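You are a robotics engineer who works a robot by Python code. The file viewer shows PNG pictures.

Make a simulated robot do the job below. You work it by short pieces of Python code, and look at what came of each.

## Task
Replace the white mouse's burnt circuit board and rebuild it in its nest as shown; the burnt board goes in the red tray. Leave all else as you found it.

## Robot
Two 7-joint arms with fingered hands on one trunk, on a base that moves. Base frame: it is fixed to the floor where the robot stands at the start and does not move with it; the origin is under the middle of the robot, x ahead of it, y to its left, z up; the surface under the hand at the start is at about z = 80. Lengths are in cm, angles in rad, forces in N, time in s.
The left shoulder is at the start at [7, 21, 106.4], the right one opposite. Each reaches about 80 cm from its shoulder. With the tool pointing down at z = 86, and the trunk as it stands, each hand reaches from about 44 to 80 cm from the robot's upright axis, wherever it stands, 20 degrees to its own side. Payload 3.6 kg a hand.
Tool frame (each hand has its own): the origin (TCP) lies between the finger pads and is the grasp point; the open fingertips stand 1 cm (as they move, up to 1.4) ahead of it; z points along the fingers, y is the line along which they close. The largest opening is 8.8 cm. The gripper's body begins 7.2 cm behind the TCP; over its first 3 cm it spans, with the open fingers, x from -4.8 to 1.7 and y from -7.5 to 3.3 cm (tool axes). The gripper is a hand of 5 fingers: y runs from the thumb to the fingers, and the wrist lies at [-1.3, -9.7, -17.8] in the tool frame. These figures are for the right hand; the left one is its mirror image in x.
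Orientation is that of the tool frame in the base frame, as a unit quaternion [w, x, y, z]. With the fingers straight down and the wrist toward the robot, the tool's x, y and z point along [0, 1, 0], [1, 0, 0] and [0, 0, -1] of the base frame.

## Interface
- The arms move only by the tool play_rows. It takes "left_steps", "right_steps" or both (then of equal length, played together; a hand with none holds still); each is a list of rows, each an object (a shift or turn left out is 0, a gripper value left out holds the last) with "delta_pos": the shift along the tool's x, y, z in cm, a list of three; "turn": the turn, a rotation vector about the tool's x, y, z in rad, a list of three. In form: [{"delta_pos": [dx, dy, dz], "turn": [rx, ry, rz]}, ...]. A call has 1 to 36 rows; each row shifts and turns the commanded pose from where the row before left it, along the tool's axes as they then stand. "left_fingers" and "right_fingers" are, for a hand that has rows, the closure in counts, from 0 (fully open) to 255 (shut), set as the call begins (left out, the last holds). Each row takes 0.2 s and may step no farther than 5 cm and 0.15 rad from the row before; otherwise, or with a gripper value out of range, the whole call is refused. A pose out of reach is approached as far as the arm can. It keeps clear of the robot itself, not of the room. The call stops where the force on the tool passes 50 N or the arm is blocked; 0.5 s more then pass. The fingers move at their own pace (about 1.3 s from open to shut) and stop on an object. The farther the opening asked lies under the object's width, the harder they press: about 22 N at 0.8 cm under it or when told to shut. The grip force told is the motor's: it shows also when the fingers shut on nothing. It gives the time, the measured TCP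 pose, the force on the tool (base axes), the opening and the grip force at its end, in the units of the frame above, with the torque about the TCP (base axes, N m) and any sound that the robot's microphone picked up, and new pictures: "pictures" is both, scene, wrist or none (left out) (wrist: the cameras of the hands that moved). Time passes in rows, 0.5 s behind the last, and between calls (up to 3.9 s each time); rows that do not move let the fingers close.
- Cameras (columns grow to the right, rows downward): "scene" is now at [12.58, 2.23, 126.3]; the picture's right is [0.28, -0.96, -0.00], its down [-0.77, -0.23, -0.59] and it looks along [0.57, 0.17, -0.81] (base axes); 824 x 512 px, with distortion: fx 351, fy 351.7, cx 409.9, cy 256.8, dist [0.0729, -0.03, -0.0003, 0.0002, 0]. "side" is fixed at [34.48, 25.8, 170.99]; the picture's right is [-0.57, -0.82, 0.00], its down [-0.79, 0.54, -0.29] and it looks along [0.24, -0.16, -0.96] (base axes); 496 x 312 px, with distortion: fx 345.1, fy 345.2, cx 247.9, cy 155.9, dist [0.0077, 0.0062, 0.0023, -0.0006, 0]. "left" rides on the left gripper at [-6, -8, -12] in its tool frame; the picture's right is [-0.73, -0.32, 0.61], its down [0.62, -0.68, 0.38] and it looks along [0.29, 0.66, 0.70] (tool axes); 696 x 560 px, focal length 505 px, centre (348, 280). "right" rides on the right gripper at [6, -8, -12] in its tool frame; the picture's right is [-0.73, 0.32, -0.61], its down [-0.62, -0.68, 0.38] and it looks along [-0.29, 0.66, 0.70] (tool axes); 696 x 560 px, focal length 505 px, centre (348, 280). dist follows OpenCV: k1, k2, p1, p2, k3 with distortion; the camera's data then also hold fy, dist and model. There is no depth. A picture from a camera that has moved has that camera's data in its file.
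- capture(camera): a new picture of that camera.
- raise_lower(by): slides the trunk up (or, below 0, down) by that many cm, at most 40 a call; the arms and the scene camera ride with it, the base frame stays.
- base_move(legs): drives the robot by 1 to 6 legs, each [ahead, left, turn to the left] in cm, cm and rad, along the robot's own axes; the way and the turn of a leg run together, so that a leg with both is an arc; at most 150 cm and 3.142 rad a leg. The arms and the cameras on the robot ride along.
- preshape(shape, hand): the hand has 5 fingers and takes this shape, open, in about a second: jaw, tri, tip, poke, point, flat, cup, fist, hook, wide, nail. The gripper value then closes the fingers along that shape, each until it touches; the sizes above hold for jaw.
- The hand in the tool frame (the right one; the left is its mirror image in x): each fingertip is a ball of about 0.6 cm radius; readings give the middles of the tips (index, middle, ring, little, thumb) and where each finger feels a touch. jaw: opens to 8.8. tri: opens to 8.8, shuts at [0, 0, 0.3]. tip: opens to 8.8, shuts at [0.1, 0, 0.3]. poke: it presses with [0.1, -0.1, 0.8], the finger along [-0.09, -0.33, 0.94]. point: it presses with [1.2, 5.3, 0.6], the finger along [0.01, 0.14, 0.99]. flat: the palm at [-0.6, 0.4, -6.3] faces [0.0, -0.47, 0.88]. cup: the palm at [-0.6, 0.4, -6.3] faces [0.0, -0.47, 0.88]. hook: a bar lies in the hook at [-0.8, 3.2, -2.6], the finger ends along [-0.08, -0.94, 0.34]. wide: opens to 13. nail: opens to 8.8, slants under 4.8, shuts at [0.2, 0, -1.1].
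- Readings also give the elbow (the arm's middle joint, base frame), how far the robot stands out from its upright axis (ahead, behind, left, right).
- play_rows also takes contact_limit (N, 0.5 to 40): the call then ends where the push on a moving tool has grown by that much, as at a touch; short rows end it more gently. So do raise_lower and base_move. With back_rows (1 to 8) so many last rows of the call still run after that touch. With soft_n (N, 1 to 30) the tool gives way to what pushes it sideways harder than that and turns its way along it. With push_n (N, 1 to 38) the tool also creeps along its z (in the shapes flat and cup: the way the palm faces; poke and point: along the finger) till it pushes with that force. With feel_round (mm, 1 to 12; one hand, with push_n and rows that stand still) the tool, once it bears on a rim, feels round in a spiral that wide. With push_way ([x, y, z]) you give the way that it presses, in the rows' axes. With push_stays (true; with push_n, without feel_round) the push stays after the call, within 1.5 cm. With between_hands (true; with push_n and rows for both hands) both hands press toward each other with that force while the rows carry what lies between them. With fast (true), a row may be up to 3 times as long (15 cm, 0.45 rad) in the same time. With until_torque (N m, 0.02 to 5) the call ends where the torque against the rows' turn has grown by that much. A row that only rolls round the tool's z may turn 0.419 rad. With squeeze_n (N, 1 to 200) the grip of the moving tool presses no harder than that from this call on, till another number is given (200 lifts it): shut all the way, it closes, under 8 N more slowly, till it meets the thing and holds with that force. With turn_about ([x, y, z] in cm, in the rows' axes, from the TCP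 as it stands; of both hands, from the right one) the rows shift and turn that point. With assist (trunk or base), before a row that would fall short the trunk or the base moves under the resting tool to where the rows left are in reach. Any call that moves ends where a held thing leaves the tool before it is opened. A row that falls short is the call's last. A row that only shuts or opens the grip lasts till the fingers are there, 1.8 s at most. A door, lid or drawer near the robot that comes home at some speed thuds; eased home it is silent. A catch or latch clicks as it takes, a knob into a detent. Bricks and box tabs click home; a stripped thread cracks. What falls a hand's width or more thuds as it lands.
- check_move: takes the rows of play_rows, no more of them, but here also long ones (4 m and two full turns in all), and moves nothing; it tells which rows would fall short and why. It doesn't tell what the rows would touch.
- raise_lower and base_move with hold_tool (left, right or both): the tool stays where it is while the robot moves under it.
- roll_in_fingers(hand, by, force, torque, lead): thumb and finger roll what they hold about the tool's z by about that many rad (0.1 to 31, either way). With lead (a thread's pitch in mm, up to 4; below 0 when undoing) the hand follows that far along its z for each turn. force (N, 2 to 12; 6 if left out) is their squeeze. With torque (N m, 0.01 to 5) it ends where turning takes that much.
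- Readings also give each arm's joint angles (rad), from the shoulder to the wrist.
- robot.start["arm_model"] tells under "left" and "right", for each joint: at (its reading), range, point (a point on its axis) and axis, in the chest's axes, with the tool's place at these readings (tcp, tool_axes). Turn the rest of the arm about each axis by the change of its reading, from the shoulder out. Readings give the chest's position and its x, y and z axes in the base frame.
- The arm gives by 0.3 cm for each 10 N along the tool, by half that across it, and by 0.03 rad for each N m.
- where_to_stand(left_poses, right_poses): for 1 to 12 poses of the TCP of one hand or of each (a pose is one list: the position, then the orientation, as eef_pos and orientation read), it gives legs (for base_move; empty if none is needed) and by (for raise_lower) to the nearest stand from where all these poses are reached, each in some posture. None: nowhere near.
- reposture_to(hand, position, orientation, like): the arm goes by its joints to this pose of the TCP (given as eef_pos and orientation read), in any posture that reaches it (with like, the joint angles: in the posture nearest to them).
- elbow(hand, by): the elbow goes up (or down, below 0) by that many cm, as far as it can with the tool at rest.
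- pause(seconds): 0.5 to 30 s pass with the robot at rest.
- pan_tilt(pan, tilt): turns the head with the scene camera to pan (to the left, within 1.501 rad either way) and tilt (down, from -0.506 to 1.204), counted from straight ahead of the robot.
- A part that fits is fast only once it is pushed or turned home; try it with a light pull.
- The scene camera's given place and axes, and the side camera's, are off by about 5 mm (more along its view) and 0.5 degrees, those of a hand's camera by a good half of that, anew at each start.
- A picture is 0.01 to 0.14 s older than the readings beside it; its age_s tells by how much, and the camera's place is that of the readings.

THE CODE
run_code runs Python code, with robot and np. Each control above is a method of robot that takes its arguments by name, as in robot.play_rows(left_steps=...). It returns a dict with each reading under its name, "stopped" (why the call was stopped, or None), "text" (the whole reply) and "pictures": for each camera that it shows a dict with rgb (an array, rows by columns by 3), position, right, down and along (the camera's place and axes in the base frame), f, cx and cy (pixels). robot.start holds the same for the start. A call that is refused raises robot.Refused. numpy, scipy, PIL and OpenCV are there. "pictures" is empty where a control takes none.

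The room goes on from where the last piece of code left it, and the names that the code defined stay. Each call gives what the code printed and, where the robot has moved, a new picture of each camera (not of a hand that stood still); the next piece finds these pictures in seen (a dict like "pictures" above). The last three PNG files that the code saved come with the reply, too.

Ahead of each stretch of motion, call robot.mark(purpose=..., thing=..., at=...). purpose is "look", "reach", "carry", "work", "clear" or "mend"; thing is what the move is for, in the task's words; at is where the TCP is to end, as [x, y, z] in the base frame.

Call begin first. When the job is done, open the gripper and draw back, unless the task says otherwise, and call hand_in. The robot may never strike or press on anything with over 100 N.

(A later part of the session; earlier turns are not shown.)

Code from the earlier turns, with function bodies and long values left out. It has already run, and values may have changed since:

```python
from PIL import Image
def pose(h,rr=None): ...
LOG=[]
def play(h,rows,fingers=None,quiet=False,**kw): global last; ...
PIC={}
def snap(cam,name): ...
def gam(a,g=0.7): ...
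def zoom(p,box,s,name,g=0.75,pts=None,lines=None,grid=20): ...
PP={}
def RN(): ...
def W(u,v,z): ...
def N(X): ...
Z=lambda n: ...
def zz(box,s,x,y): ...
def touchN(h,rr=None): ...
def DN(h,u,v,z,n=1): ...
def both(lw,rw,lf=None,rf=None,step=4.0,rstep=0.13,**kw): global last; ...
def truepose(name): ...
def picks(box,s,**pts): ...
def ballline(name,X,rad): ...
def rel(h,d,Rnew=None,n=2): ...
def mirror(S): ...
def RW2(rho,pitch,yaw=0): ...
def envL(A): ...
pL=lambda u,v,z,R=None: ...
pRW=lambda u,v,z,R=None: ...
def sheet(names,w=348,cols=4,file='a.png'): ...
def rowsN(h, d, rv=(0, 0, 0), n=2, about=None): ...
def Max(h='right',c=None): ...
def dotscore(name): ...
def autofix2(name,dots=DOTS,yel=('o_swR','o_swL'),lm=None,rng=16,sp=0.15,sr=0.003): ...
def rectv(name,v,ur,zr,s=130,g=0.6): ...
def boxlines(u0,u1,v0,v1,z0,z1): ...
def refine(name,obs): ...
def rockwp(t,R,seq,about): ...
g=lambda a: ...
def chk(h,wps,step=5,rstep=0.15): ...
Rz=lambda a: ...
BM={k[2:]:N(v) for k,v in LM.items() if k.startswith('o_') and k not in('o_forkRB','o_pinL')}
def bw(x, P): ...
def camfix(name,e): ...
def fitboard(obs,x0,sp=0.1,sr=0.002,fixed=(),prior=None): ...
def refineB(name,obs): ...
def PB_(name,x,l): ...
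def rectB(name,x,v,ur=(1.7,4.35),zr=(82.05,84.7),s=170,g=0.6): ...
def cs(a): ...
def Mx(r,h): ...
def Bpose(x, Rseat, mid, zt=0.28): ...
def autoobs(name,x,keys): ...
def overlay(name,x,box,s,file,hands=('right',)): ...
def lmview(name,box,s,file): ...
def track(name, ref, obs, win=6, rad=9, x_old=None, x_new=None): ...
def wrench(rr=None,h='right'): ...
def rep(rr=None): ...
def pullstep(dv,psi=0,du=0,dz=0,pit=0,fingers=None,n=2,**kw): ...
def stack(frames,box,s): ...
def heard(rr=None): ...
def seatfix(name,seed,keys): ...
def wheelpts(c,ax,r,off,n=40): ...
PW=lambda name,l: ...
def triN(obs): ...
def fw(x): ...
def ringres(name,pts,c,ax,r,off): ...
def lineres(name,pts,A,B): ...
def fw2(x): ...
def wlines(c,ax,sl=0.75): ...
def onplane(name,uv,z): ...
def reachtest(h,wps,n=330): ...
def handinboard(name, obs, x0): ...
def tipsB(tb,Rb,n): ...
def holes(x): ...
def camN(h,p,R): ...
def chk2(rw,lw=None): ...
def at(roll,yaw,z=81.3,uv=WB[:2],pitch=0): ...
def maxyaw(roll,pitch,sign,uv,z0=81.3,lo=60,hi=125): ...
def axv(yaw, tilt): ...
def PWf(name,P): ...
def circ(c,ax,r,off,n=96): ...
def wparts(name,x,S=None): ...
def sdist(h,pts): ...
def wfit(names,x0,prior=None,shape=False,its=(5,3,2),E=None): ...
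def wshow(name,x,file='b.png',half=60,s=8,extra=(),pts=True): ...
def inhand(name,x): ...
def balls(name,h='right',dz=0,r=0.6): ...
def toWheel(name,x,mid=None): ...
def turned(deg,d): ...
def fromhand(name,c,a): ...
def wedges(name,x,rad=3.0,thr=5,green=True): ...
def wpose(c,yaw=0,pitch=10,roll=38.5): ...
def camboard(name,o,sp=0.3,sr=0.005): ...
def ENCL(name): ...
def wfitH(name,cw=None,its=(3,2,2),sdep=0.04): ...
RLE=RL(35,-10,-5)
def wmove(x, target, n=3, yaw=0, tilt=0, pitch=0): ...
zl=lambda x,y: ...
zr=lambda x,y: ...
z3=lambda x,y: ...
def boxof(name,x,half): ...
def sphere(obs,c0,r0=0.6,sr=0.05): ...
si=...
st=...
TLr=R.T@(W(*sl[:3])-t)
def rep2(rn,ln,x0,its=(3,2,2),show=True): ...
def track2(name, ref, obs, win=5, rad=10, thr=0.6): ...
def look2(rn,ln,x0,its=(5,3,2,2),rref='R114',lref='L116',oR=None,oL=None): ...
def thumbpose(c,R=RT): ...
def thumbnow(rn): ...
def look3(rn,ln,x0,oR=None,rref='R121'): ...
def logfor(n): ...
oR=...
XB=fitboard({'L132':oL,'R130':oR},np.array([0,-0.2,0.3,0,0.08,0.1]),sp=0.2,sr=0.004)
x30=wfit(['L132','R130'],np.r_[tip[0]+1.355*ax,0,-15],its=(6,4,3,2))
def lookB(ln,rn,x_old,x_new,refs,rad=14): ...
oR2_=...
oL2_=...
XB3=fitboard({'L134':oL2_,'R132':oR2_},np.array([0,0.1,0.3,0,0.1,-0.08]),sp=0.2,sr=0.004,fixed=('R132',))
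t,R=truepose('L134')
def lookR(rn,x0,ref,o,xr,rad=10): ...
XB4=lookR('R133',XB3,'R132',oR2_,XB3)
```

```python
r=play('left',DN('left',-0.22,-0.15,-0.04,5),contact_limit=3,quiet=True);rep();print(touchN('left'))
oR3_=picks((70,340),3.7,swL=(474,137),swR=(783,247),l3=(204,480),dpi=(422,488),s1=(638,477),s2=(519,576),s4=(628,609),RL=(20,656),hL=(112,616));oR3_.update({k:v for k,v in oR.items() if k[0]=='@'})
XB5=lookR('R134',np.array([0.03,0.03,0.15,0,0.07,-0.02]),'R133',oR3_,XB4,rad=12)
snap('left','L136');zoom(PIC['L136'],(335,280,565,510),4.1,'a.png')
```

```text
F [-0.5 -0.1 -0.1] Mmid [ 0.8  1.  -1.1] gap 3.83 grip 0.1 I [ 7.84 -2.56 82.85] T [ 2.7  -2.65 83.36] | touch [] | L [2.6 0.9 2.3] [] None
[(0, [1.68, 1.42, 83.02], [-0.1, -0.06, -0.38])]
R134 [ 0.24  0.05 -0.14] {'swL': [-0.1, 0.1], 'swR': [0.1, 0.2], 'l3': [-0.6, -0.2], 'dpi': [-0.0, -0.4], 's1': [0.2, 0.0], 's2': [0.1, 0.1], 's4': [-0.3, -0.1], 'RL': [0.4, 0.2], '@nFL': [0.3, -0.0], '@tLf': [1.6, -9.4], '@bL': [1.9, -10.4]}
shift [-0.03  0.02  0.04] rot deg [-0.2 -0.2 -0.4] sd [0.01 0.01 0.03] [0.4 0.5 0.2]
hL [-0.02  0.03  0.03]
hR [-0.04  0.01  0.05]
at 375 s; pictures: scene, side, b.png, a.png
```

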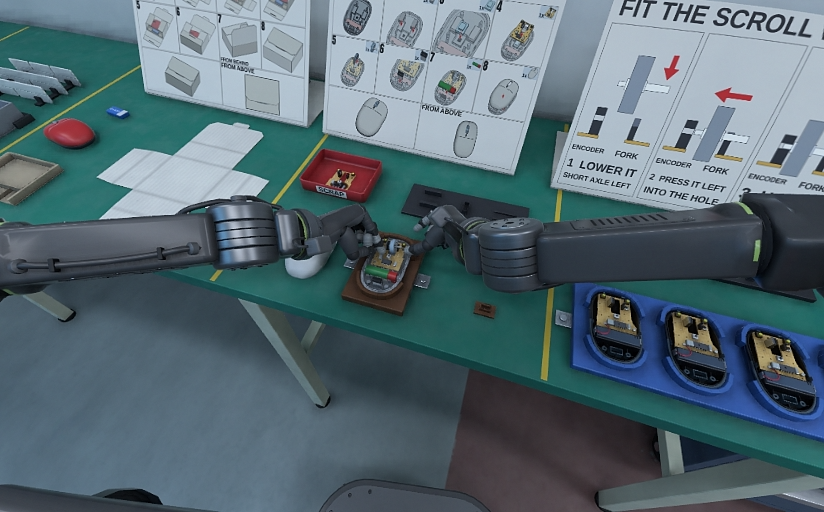

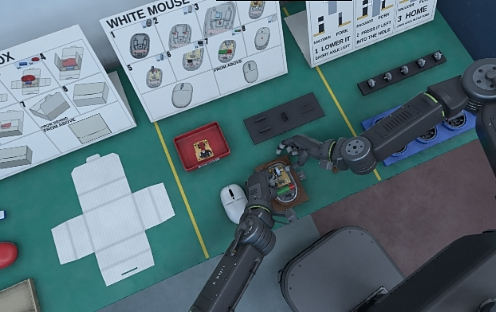

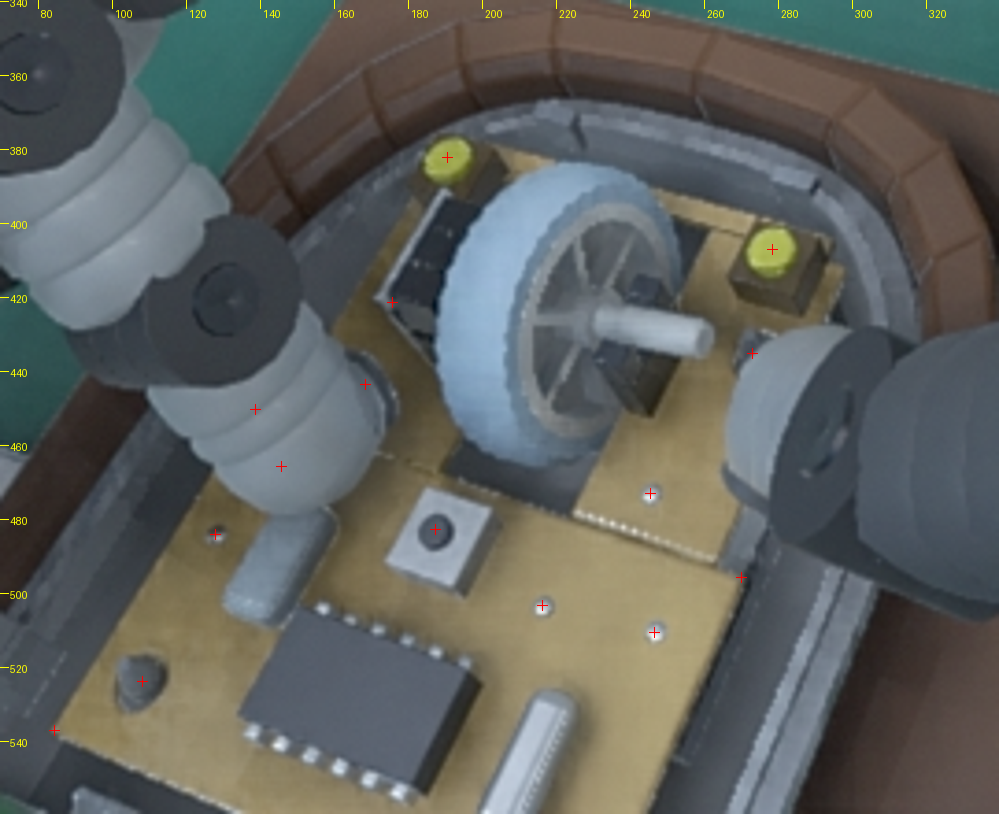

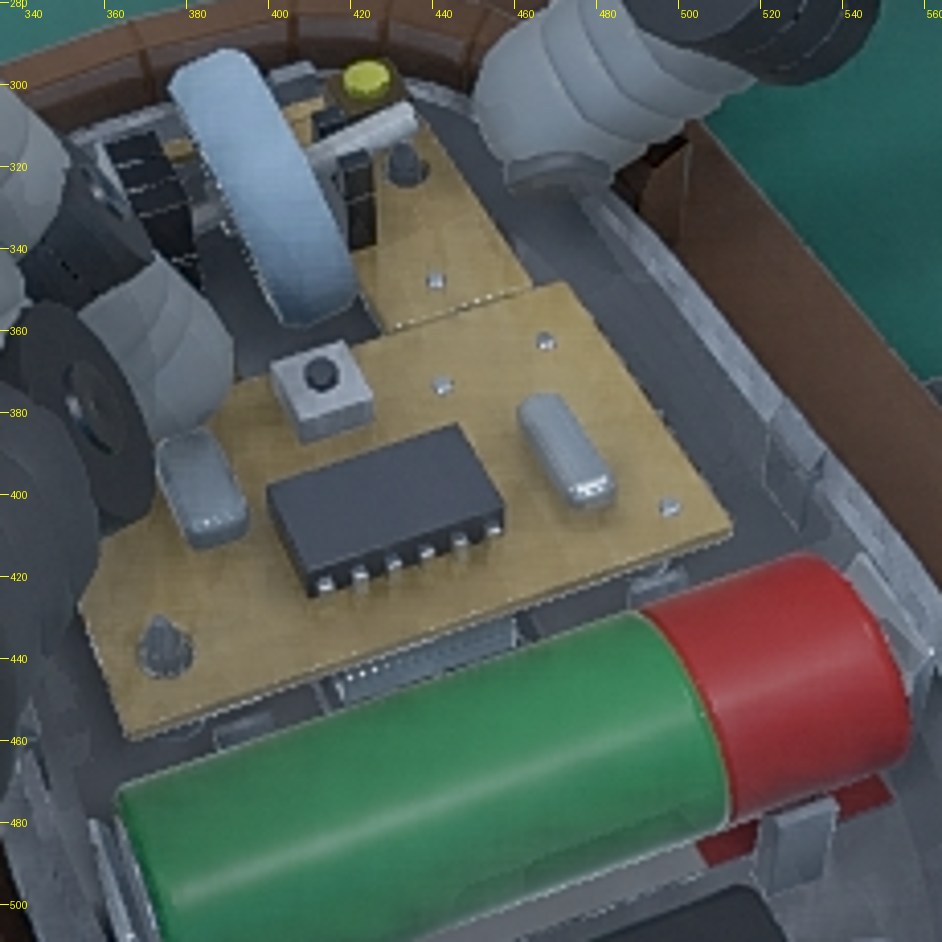

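```python
o134=picks((70,340),3.7,swL=(448,157),swR=(772,250),l3=(216,535),dpi=(436,531),s1=(651,494),s2=(542,606),s4=(655,632),RL=(54,732),stR=(744,577))
o136=picks((335,280),4.1,swR=(366,77),dpi=(321,372),s1=(435,280),s2=(442,385),s4=(545,341),s3=(669,507),stR=(562,280),RR=(734,529),RL=(130,735))
camboard('R134',o134);camboard('L136',o136)
x31=wfit(['L136','R134'],x30,its=(5,3,2))
def wrep(x):
    ax=axv(x[3],x[4]);print('  tip',(x[:3]+0.73*ax).round(2),'end',(x[:3]-1.355*ax).round(2),'at fork',(x[:3]+ax*(-0.85-x[1])/ax[1]).round(2))
wrep(x31)
sth=sphere({'L136':[zz((335,280),4.1,*p) for p in[(474,100),(482,62),(510,25),(480,135),(500,163)]],'R134':[zz((70,340),3.7,*p) for p in[(726,440),(732,395),(760,352),(800,330),(835,326)]]},(2.6,-2.6,83.4),0.75,0.03)
t,R=truepose('R134');print(thumbnow('R134'),'reading',N(t+R@PIC['R134']['right_tips'][4]));THr=R.T@(W(*sth[:3])-t);print(THr,PIC['R134']['right_tips'][4])
wshow('L136',x31,'a.png',half=55,s=8.5,extra=ENCL('L136'),pts=False)
```

```text
R134 [ 0.34  0.02 -0.06] [0.29 0.26 0.04] {'swL': [-0.2, 0.4], 'swR': [0.2, -0.2], 'l3': [-0.1, -0.0], 'dpi': [-0.1, -0.3], 's1': [0.0, 0.0], 's2': [0.3, 0.0], 's4': [0.2, 0.0], 'RL': [0.0, -0.0], 'stR': [-0.5, 0.3]}
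L136 [-0.05  0.05  0.15] [ 0.39 -0.66  0.41] {'swR': [-0.1, 0.1], 'dpi': [-0.1, 0.2], 's1': [0.1, -0.1], 's2': [-0.1, -0.0], 's4': [0.1, -0.1], 's3': [0.2, -0.0], 'stR': [0.1, -0.0], 'RR': [-0.2, -0.0], 'RL': [-0.0, -0.0]}
wheel [  3.04  -0.21  83.19   0.18 -12.38] sd [0.   0.   0.   0.18 0.16] rms px 0.41 {'L136': {'t': 72, 'l': 42, 's': 9}, 'R134': {'t': 85, 'l': 20, 's': 0}}
  tip [ 3.04  0.5  83.03] end [ 3.04 -1.54 83.48] at fork [ 3.04 -0.85 83.33]
[ 2.69 -2.71 83.49  0.74] [ 0.01  0.02  0.04  0.01 -0.01 -0.   -0.   -0.01 -0.02 -0.03 -0.01]
[ 2.65 -2.65 83.37] reading [ 2.83 -2.69 83.4 ]
[ 0.06 -2.7   0.21] [ 0.01 -2.56  0.28]
at 375 s; pictures: a.png
```

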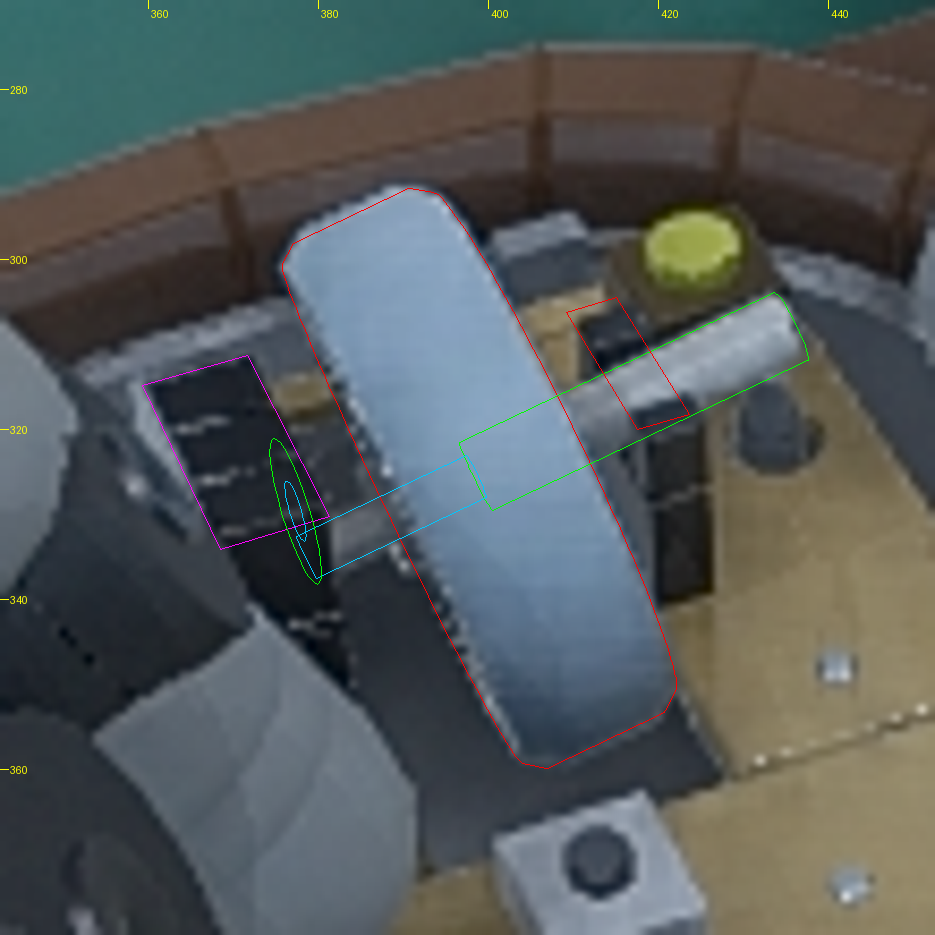

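```python
robot.mark(purpose='mend',thing='wheel',at=[float(x) for x in pose('right')[0]+RN()@np.array([0.27,0.9,0.45])])
r=play('right',DN('right',0.1,0.05,0.55,2)+DN('right',0.17,0.45,0.45,2)+DN('right',0,0.36,-0.54,7),contact_limit=1.8,quiet=True);rep()
def look4(rn,ln,x0,its=(6,4,3,2),rad=14):
    snap('right',rn);snap('left',ln);PP[rn]=PP['R134'].copy();PP[ln]=PP['L136'].copy()
    camboard(ln,track2(ln,'L136',o136,rad=rad));camboard(rn,track2(rn,'R134',o134,rad=rad))
    print('thumb',thumbnow(rn).round(2))
    x=wfit([ln,rn],x0,its=its);wrep(x)
    for n,f in((ln,'a.png'),(rn,'b.png')):
        H=wparts(n,x);uv=PWf(n,[(3,-0.6,83.2)])[0]
        zoom(PIC[n],(int(uv[0])-75,int(uv[1])-65,int(uv[0])+75,int(uv[1])+60),6.4,f,lines=[h.points[np.r_[h.vertices,h.vertices[0]]] for h in H.values()]+[ballline(n,W(*thumbnow(rn)),0.75)])
    return x
x32=look4('R135','L137',np.array([3.04,-0.2,83.26,0,-6]))
```

```text
F [0.3 0.2 0.3] Mmid [ 0.1 -0.9  4.1] gap 3.83 grip 0.1 I [ 8.   -1.69 83.44] T [ 2.86 -1.78 83.93] | touch [] | L [-0.2 -0.5  0. ] [] None
L137 [-0.1   0.09  0.16] [ 0.27 -1.02  0.12] {'dpi': [-0.1, 0.2], 's1': [0.1, 0.0], 's2': [0.2, -0.2], 's4': [-0.2, -0.2], 's3': [-0.1, -0.1], 'stR': [0.1, 0.2], 'RR': [0.0, 0.0], 'RL': [-0.1, 0.0]}
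R135 [0.22 0.01 0.1 ] [ 0.76  0.19 -0.33] {'swL': [0.1, 0.1], 'l3': [-0.2, 0.1], 'dpi': [-0.1, -0.3], 's1': [0.1, 0.1], 's2': [0.5, -0.2], 's4': [0.2, 0.1], 'stR': [-1.0, 0.1]}
thumb [ 2.9  -1.94 84.02]
wheel [  3.03  -0.22  83.19   0.08 -11.29] sd [0.   0.   0.   0.22 0.17] rms px 0.42 {'L137': {'t': 64, 'l': 33, 's': 10}, 'R135': {'t': 81, 'l': 1, 's': 0}}
  tip [ 3.03  0.5  83.05] end [ 3.04 -1.55 83.46] at fork [ 3.03 -0.85 83.32]
at 377 s; pictures: scene, right, side, a.png, b.png
```

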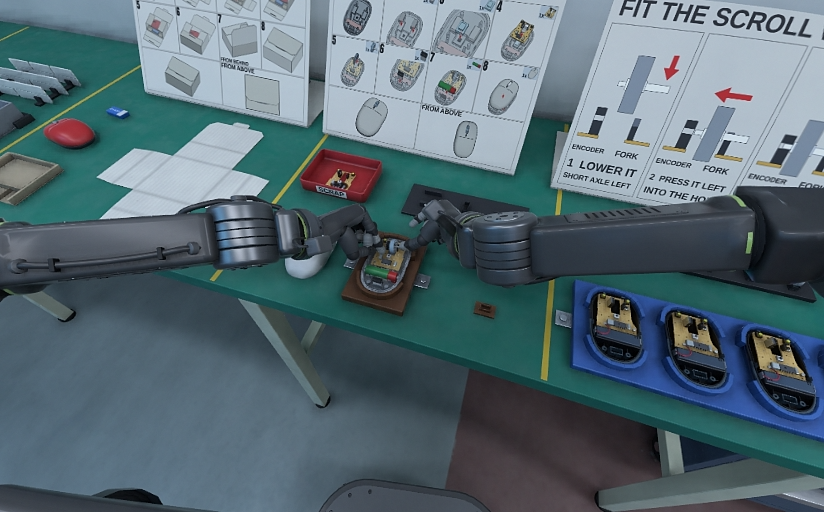

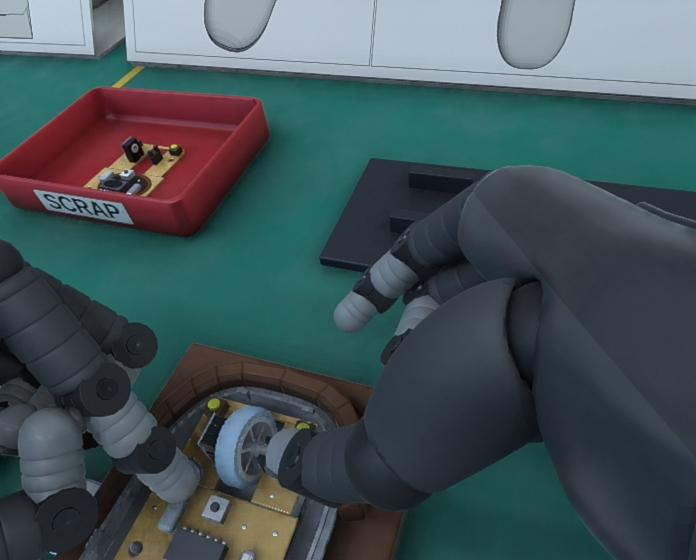

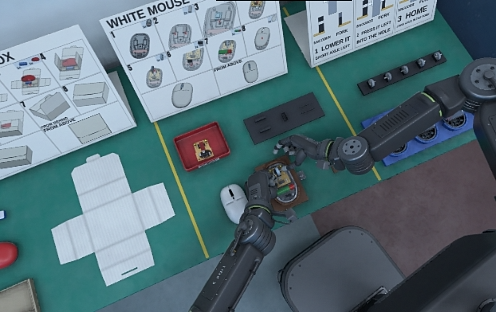

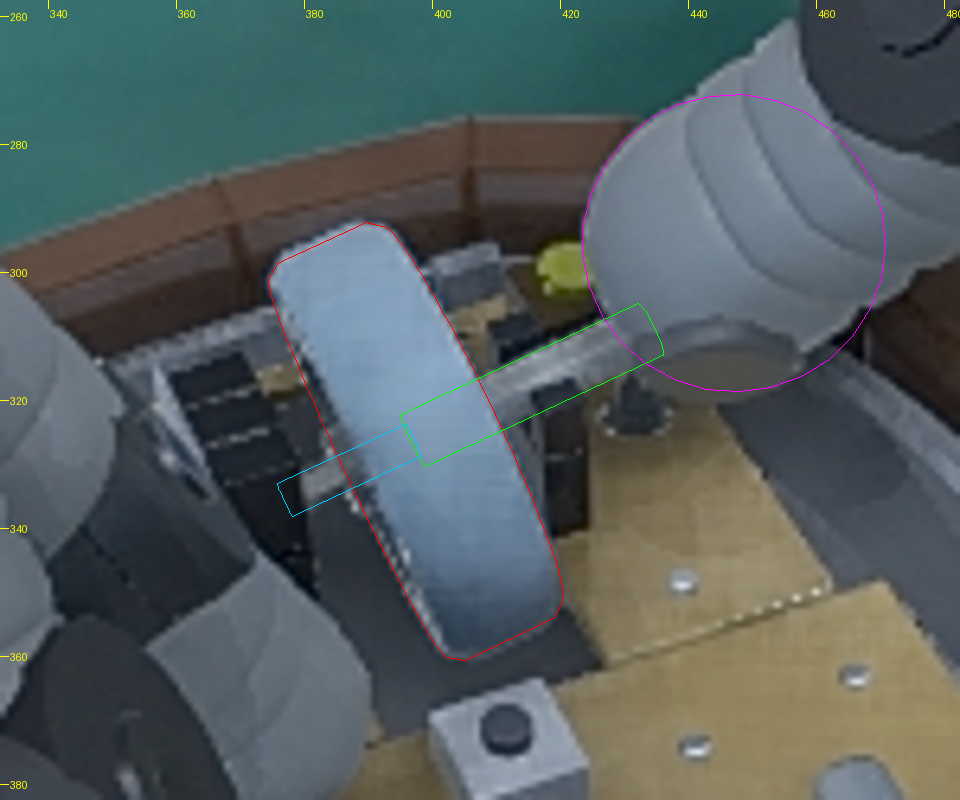

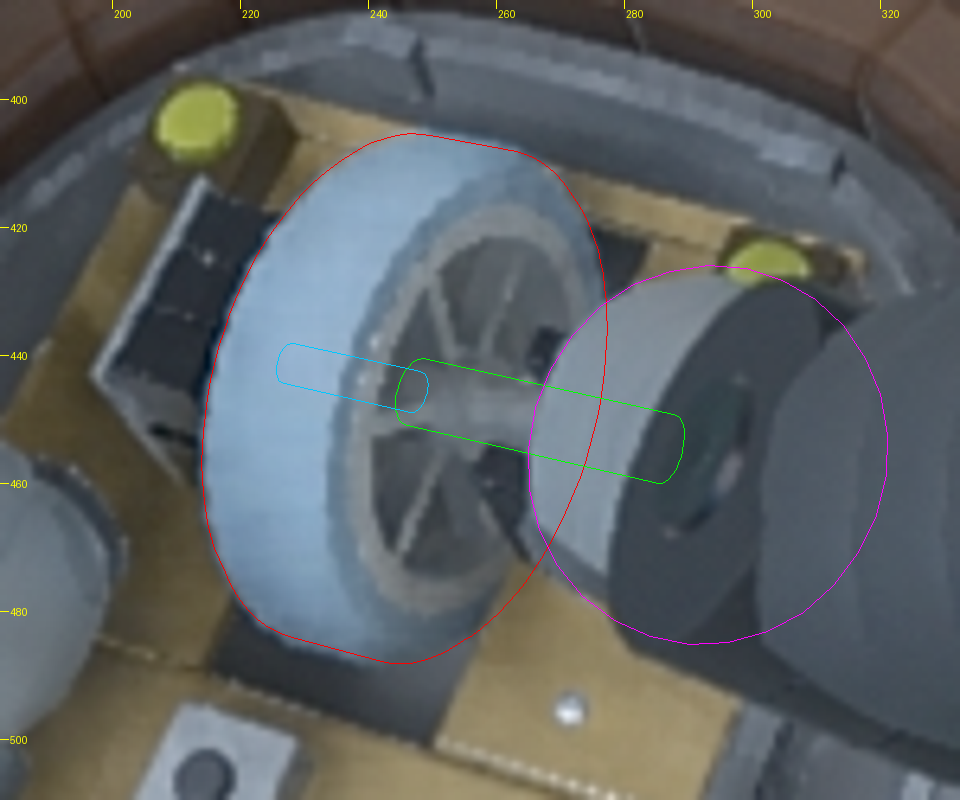

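```python
last=robot.play_rows(left_steps=DN('left',0.03,0.02,-0.2,3)+Z(3),right_steps=DN('right',0.07,0.14,-0.24,6),contact_limit=4);LOG.append(last);rep()
x33=look4('R136','L138',np.array([3.04,-0.19,83.28,0,-4]))
```

```text
F [-0.6 -0.1  0.6] Mmid [ 3.4 -2.5  3.9] gap 3.83 grip 0.0 I [ 8.15 -1.5  83.38] T [ 3.02 -1.59 83.87] | touch [(4, [0.05, 0.34, -0.34])] | L [ 0.1 -0.4  1.3] [] None
L138 [-0.1   0.    0.03] [ 0.21 -0.86 -0.01] {'dpi': [-0.3, 0.4], 's1': [0.2, 0.2], 's2': [0.0, -0.2], 's4': [0.2, -0.1], 's3': [-0.0, -0.0], 'stR': [-0.1, -0.0], 'RR': [0.0, 0.0], 'RL': [-0.0, -0.1]}
R136 [ 0.27 -0.12  0.11] [ 1.05  0.17 -0.56] {'swL': [-0.0, 0.0], 'l3': [0.2, 0.5], 'dpi': [-0.1, -0.2], 's1': [-0.0, 0.0], 's2': [0.5, -0.3], 's4': [0.3, -0.0], 'RL': [-0.3, -0.1], 'stR': [-1.0, 0.3]}
thumb [ 2.97 -1.85 83.77]
wheel [ 3.02 -0.09 83.32  2.1   1.44] sd [0.   0.   0.   0.18 0.16] rms px 0.34 {'L138': {'t': 76, 'l': 20, 's': 2}, 'R136': {'t': 87, 'l': 2, 's': 0}}
  tip [ 2.99  0.64 83.34] end [ 3.07 -1.45 83.29] at fork [ 3.05 -0.85 83.31]
at 379 s; pictures: scene, side, a.png, b.png
```

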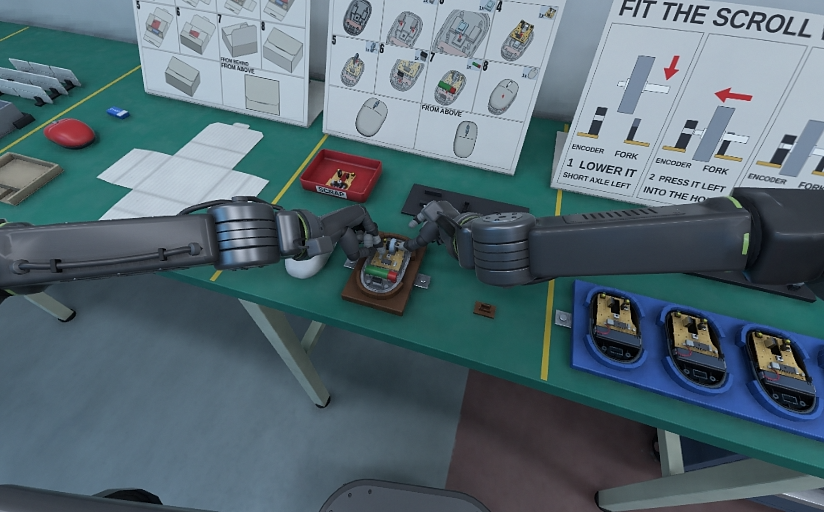

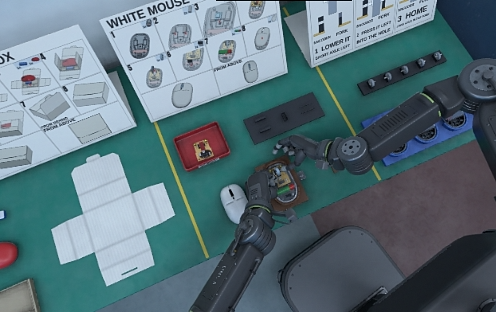

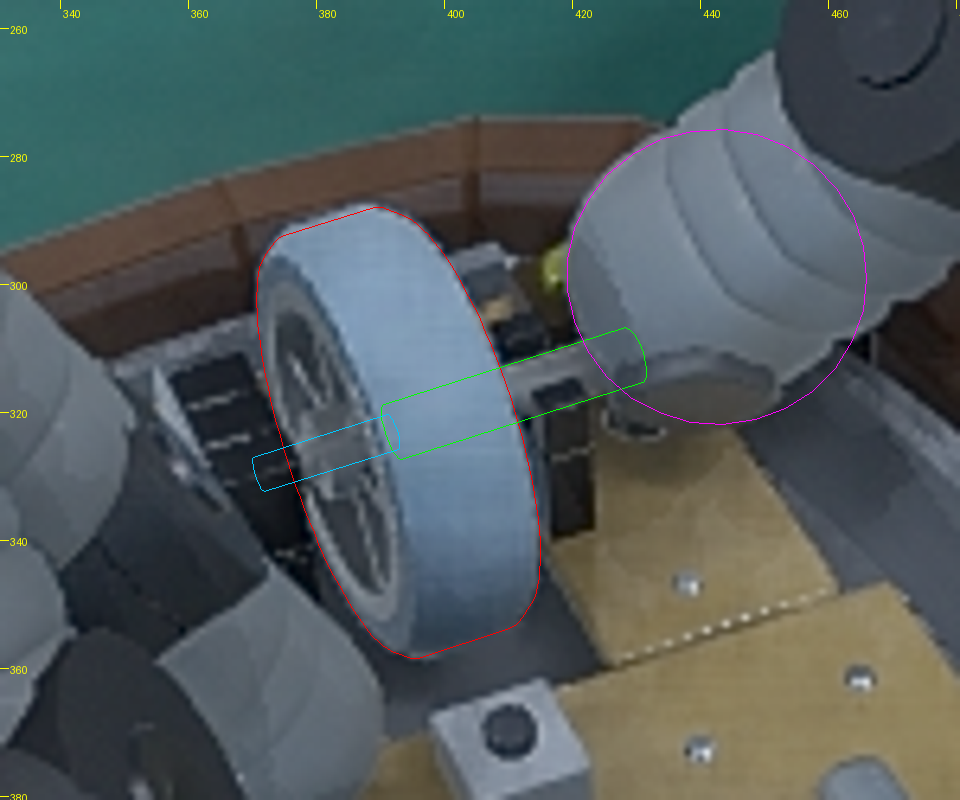

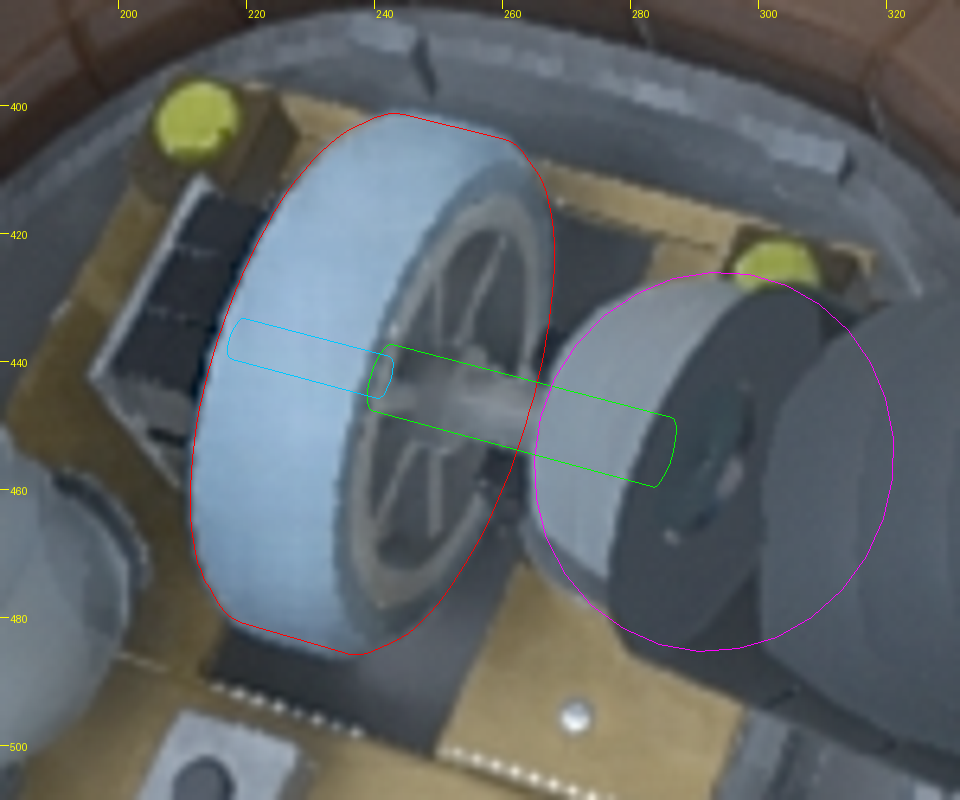

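```python
t,R=truepose('R113');IXr=R.T@(W(*si[:3])-t);print('index real',IXr,PIC['R113']['right_tips'][0],'thumb real',R.T@(W(*st[:3])-t),PIC['R113']['right_tips'][4])
PLO=pL(-0.5,7.5,87,RLE)
lw=[(pose('left')[0]+[0,0.2,1.5],pose('left')[1]),(PLO,RLE)]
def p1(roll,pitch,yaw,z,v=-0.27):
    R=RW2(roll,pitch,yaw);return (W(3.04,v,z)-R@np.array([0.05,0,0.22]),R)
tR,RR_=pose('right')
for roll,pitch,yaw in[(0,0,90),(-10,0,90),(-20,0,90),(-10,-5,90),(-20,-5,88),(-10,0,86)]:
    print(roll,pitch,yaw,chk2([(tR+[0,-0.3,2.5],RR_),p1(20,0,45,87,-1),p1(roll,pitch,yaw,86),p1(roll,pitch,yaw,83.2),p1(roll,pitch,yaw,83.2,0.8)],lw))
```

```text
index real [0.14 1.48 0.4 ] [0.   1.64 0.37] thumb real [ 0.13 -1.65  0.28] [ 0.1  -1.48  0.16]
0 0 90 every row is in reach
-10 0 90 every row is in reach
-20 0 90 every row is in reach
-10 -5 90 every row is in reach
-20 -5 88 every row is in reach
-10 0 86 every row is in reach
at 379 s; pictures: scene, side
```

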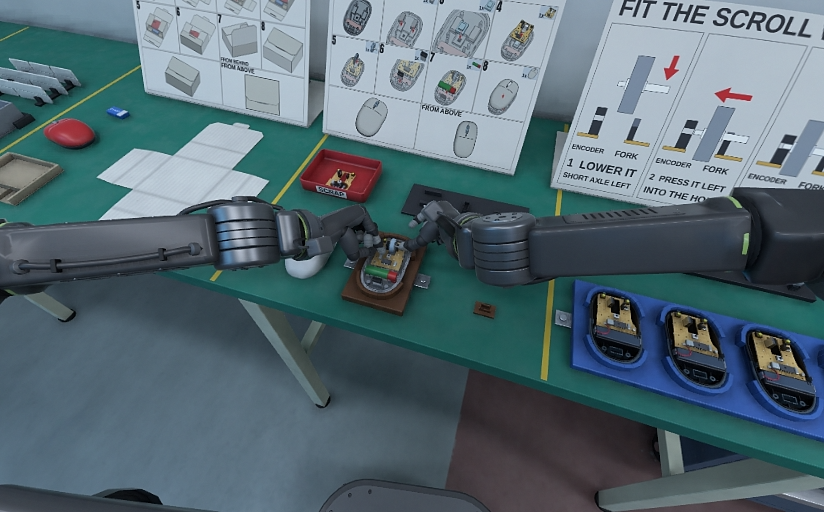

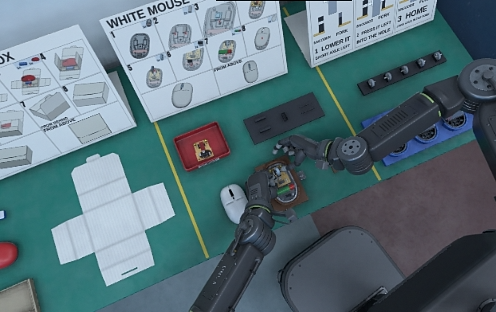

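```python
tl,Rl=pose('left');tR,RR_=pose('right')
lw=[(tl+RN()@np.array([0.05,0.1,0.4]),Rl,2),(tl+RN()@np.array([0,0.6,1.8]),Rl,2),(PLO,RLE,5)]
rw=[(tR+RN()@np.array([0,-0.1,0.35]),RR_,2),(tR+RN()@np.array([-0.2,-0.3,1.7]),RR_,2),p1(30,2,22,86.4,-1.8),p1(10,0,60,86.2,-0.7),p1(-4,0,90,85.0)]
robot.mark(purpose='reach',thing='wheel and encoder',at=[float(x) for x in p1(-4,0,90,83.42)[0]])
r=both(lw,rw,rstep=0.14);rep()
snap('right','R137');snap('left','L139');PP['R137']=np.zeros(6);PP['L139']=np.zeros(6)
for n,f in(('R137','b.png'),('L139','a.png')):
    uv=PWf(n,[(2,0,83)])[0];bx=(int(uv[0])-105,int(uv[1])-105,int(uv[0])+105,int(uv[1])+105);print(n,bx)
    zoom(PIC[n],bx,4.6,f,pts=PWf(n,list(BM.values())))
```

```text
left pos [45.54, 15.51, 86.98] yaw -10.0 z [0.016, -0.593, -0.805] F [-1.3, -0.2, 0.3] T [-0.01, 0.0, 0.0] gap 0.0 grip 0.1 poke
   tips [[-0.2, -0.12, 0.2], [0.79, -0.29, -3.87], [2.07, -0.67, -4.58], [3.26, -0.71, -5.15], [-0.45, -0.19, -3.39]] q [1.405, 1.332, -1.667, 2.258, 1.021, -0.45, 1.183]
right pos [47.57, 7.05, 85.22] yaw 79.0 z [0.069, -0.015, -0.998] F [-0.3, 0.3, -0.3] T [0.05, 0.0, -0.02] gap 3.83 grip 0.1 tip
   tips [[-0.06, 2.6, 0.4], [-0.76, -0.36, -3.96], [-2.11, -0.69, -4.58], [-3.07, -0.73, -5.16], [0.01, -2.56, 0.28]] q [2.224, 0.002, -2.527, 1.754, -2.882, -0.18, -1.342]
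   t 383.3 stopped None | left joints allow a turn about the tool's z of: [0.0, -3.142] | right joints allow a turn about the tool's z of: [0.873, -0.349]
F [-0.4  0.2 -0.3] Mmid [ 4.8  0.8 -2. ] gap 3.83 grip 0.1 I [ 3.21  2.49 84.82] T [ 3.12 -2.67 84.94] | touch [] | L [-1.2 -0.4  0.3] [] None
R137 (162, 256, 372, 466)
L139 (430, 228, 640, 438)
at 383 s; pictures: scene, right, left, side, b.png, a.png
```

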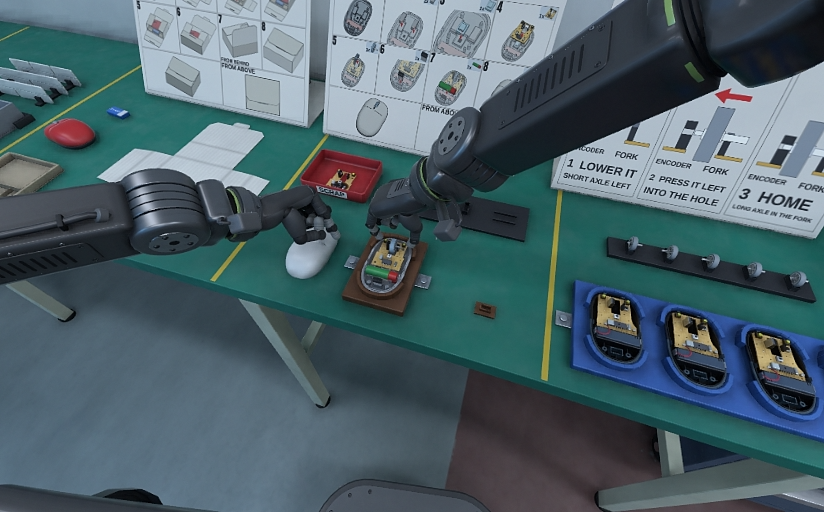

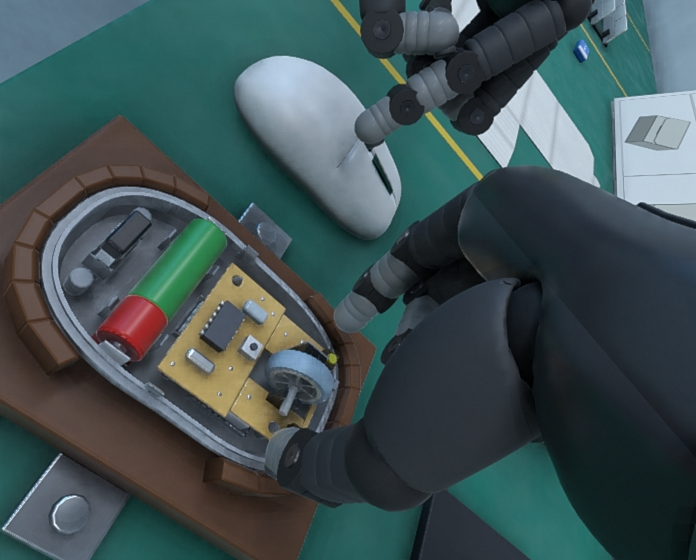

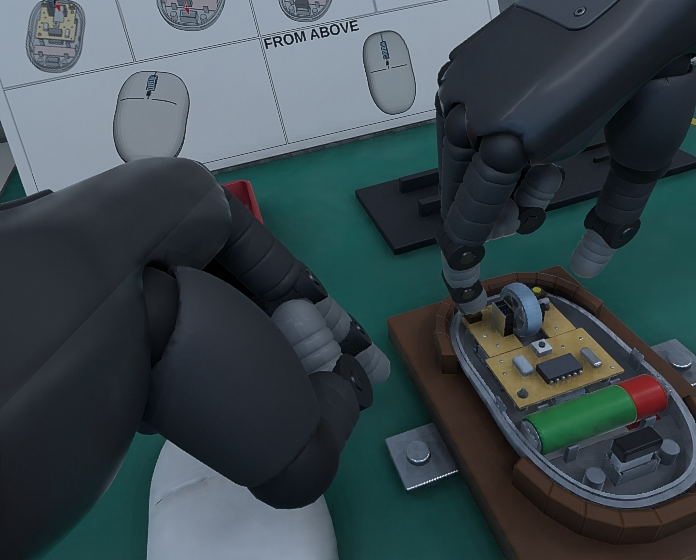

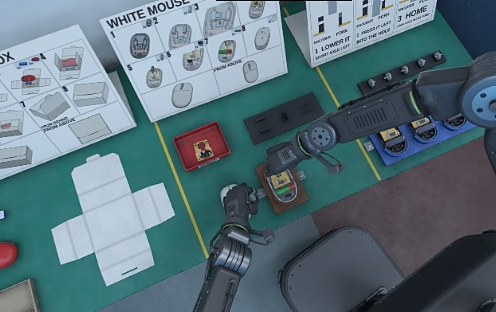

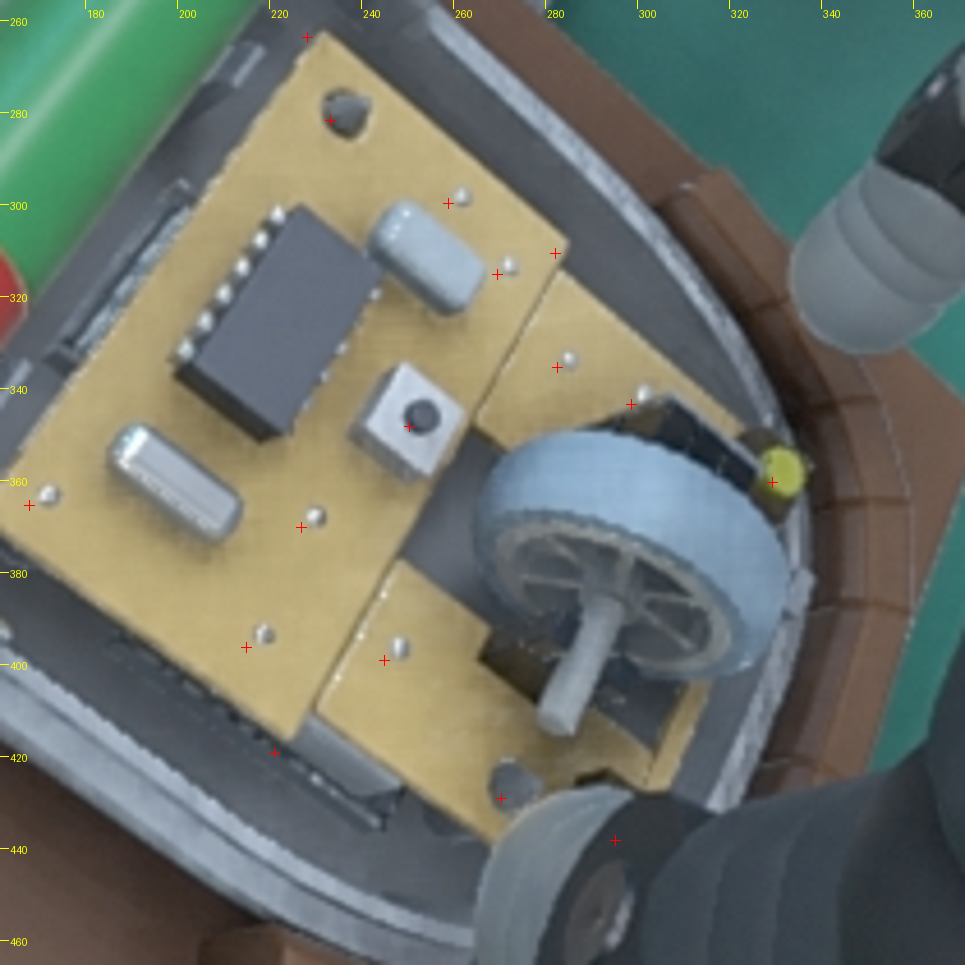

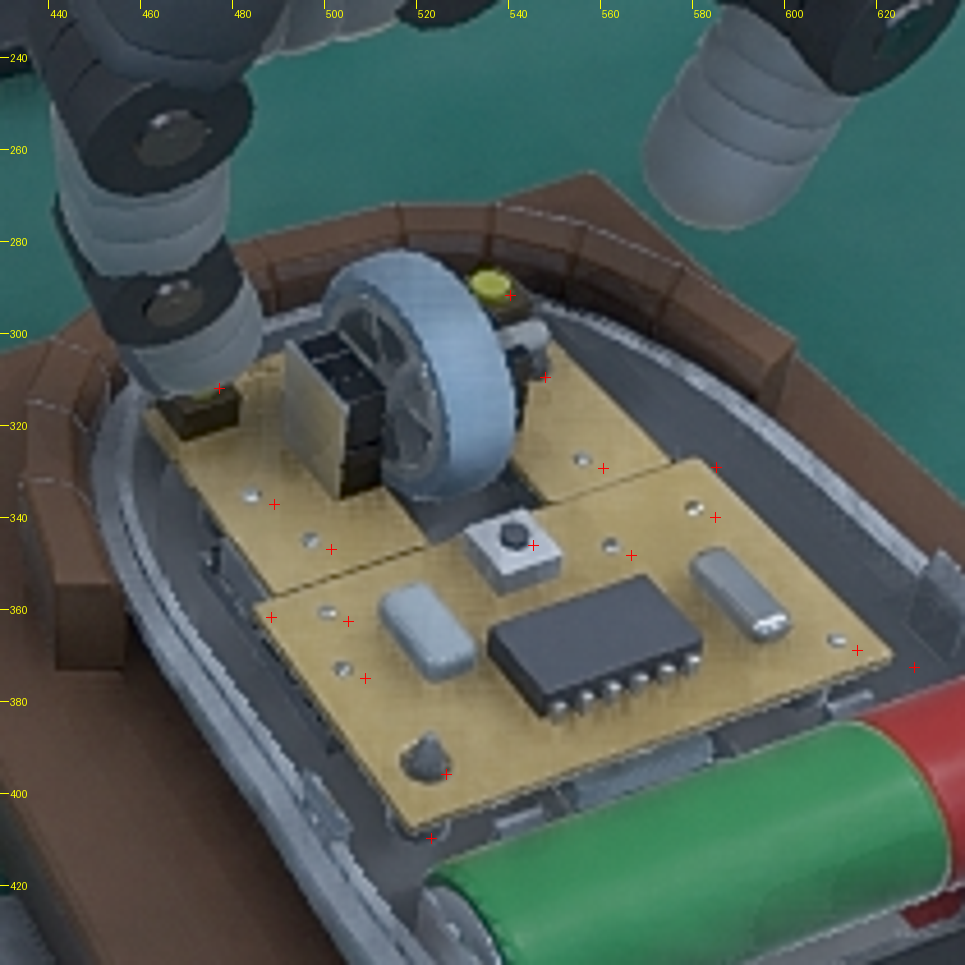

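```python
camboard('R137',picks((162,256),4.6,swL=(781,469), l0=(645,393), l1=(569,358), l2=(508,265), l3=(461,196), dpi=(423,416), s1=(400,647), s2=(315,515), s4=(264,634), s3=(48,495), stL=(570,244), stR=(290,741), RL=(323,30)))
camboard('L139',picks((430,228),4.6,swR=(490,284), l0=(252,495), l1=(310,540), l2=(328,612), l3=(343,668), dpi=(514,535), s1=(582,459), s2=(611,546), s4=(694,508), s3=(837,640), stL=(253,606), stR=(697,457), RR=(893,655), RL=(414,824)))
x=rep2('R137','L139',[3.035,-0.11,83.3,0,0]); wrep(x)
Image.fromarray(gam(PIC['R137']['rgb'],0.75)).save('c.png')
t,R=truepose('R137'); print(N(t), N(pose('right')[0]))
```

```text
R137 [ 0.02 -0.06 -0.13] [ 0.38  0.29 -0.04] {'swL': [0.3, 0.4], 'l0': [-0.4, 0.0], 'l1': [0.2, -0.2], 'l2': [0.4, -0.0], 'l3': [0.1, -0.2], 'dpi': [-0.0, 0.0], 's1': [-0.2, 0.0], 's2': [0.5, 0.2], 's4': [-0.3, 0.1], 's3': [0.1, -0.0], 'stL': [-0.6, 0.1], 'stR': [0.2, -0.6], 'RL': [-0.4, 0.0]}
L139 [0.01 0.14 0.12] [-0.08 -0.53  0.08] {'swR': [-0.1, 0.4], 'l0': [0.5, -0.0], 'l1': [0.2, -0.2], 'l2': [0.1, -0.3], 'l3': [0.5, 0.0], 'dpi': [-0.2, -0.1], 's1': [0.2, -0.1], 's2': [0.0, -0.2], 's4': [0.1, -0.2], 's3': [-0.1, -0.2], 'stL': [-0.5, 0.2], 'stR': [-0.3, 0.1], 'RR': [0.1, 0.2], 'RL': [-0.7, 0.8]}
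wheel [ 3.04 -0.05 83.33  1.33  0.32] sd [0.   0.   0.   0.22 0.22] rms px 0.39 {'R137': {'t': 75, 'l': 32, 's': 0}, 'L139': {'t': 49, 'l': 17, 's': 0}}
 tip-hole [-0.01  0.15  0.04] at fork [ 3.06 -0.85 83.33] inhand (array([0.23, 0.24, 1.82]), array([ 0.03,  1.  , -0.02]))
  tip [ 3.02  0.68 83.34] end [ 3.07 -1.41 83.33] at fork [ 3.06 -0.85 83.33]
[ 3.14 -0.27 85.17] [ 3.12 -0.11 85.22]
at 383 s; pictures: a.png, b.png, c.png
```

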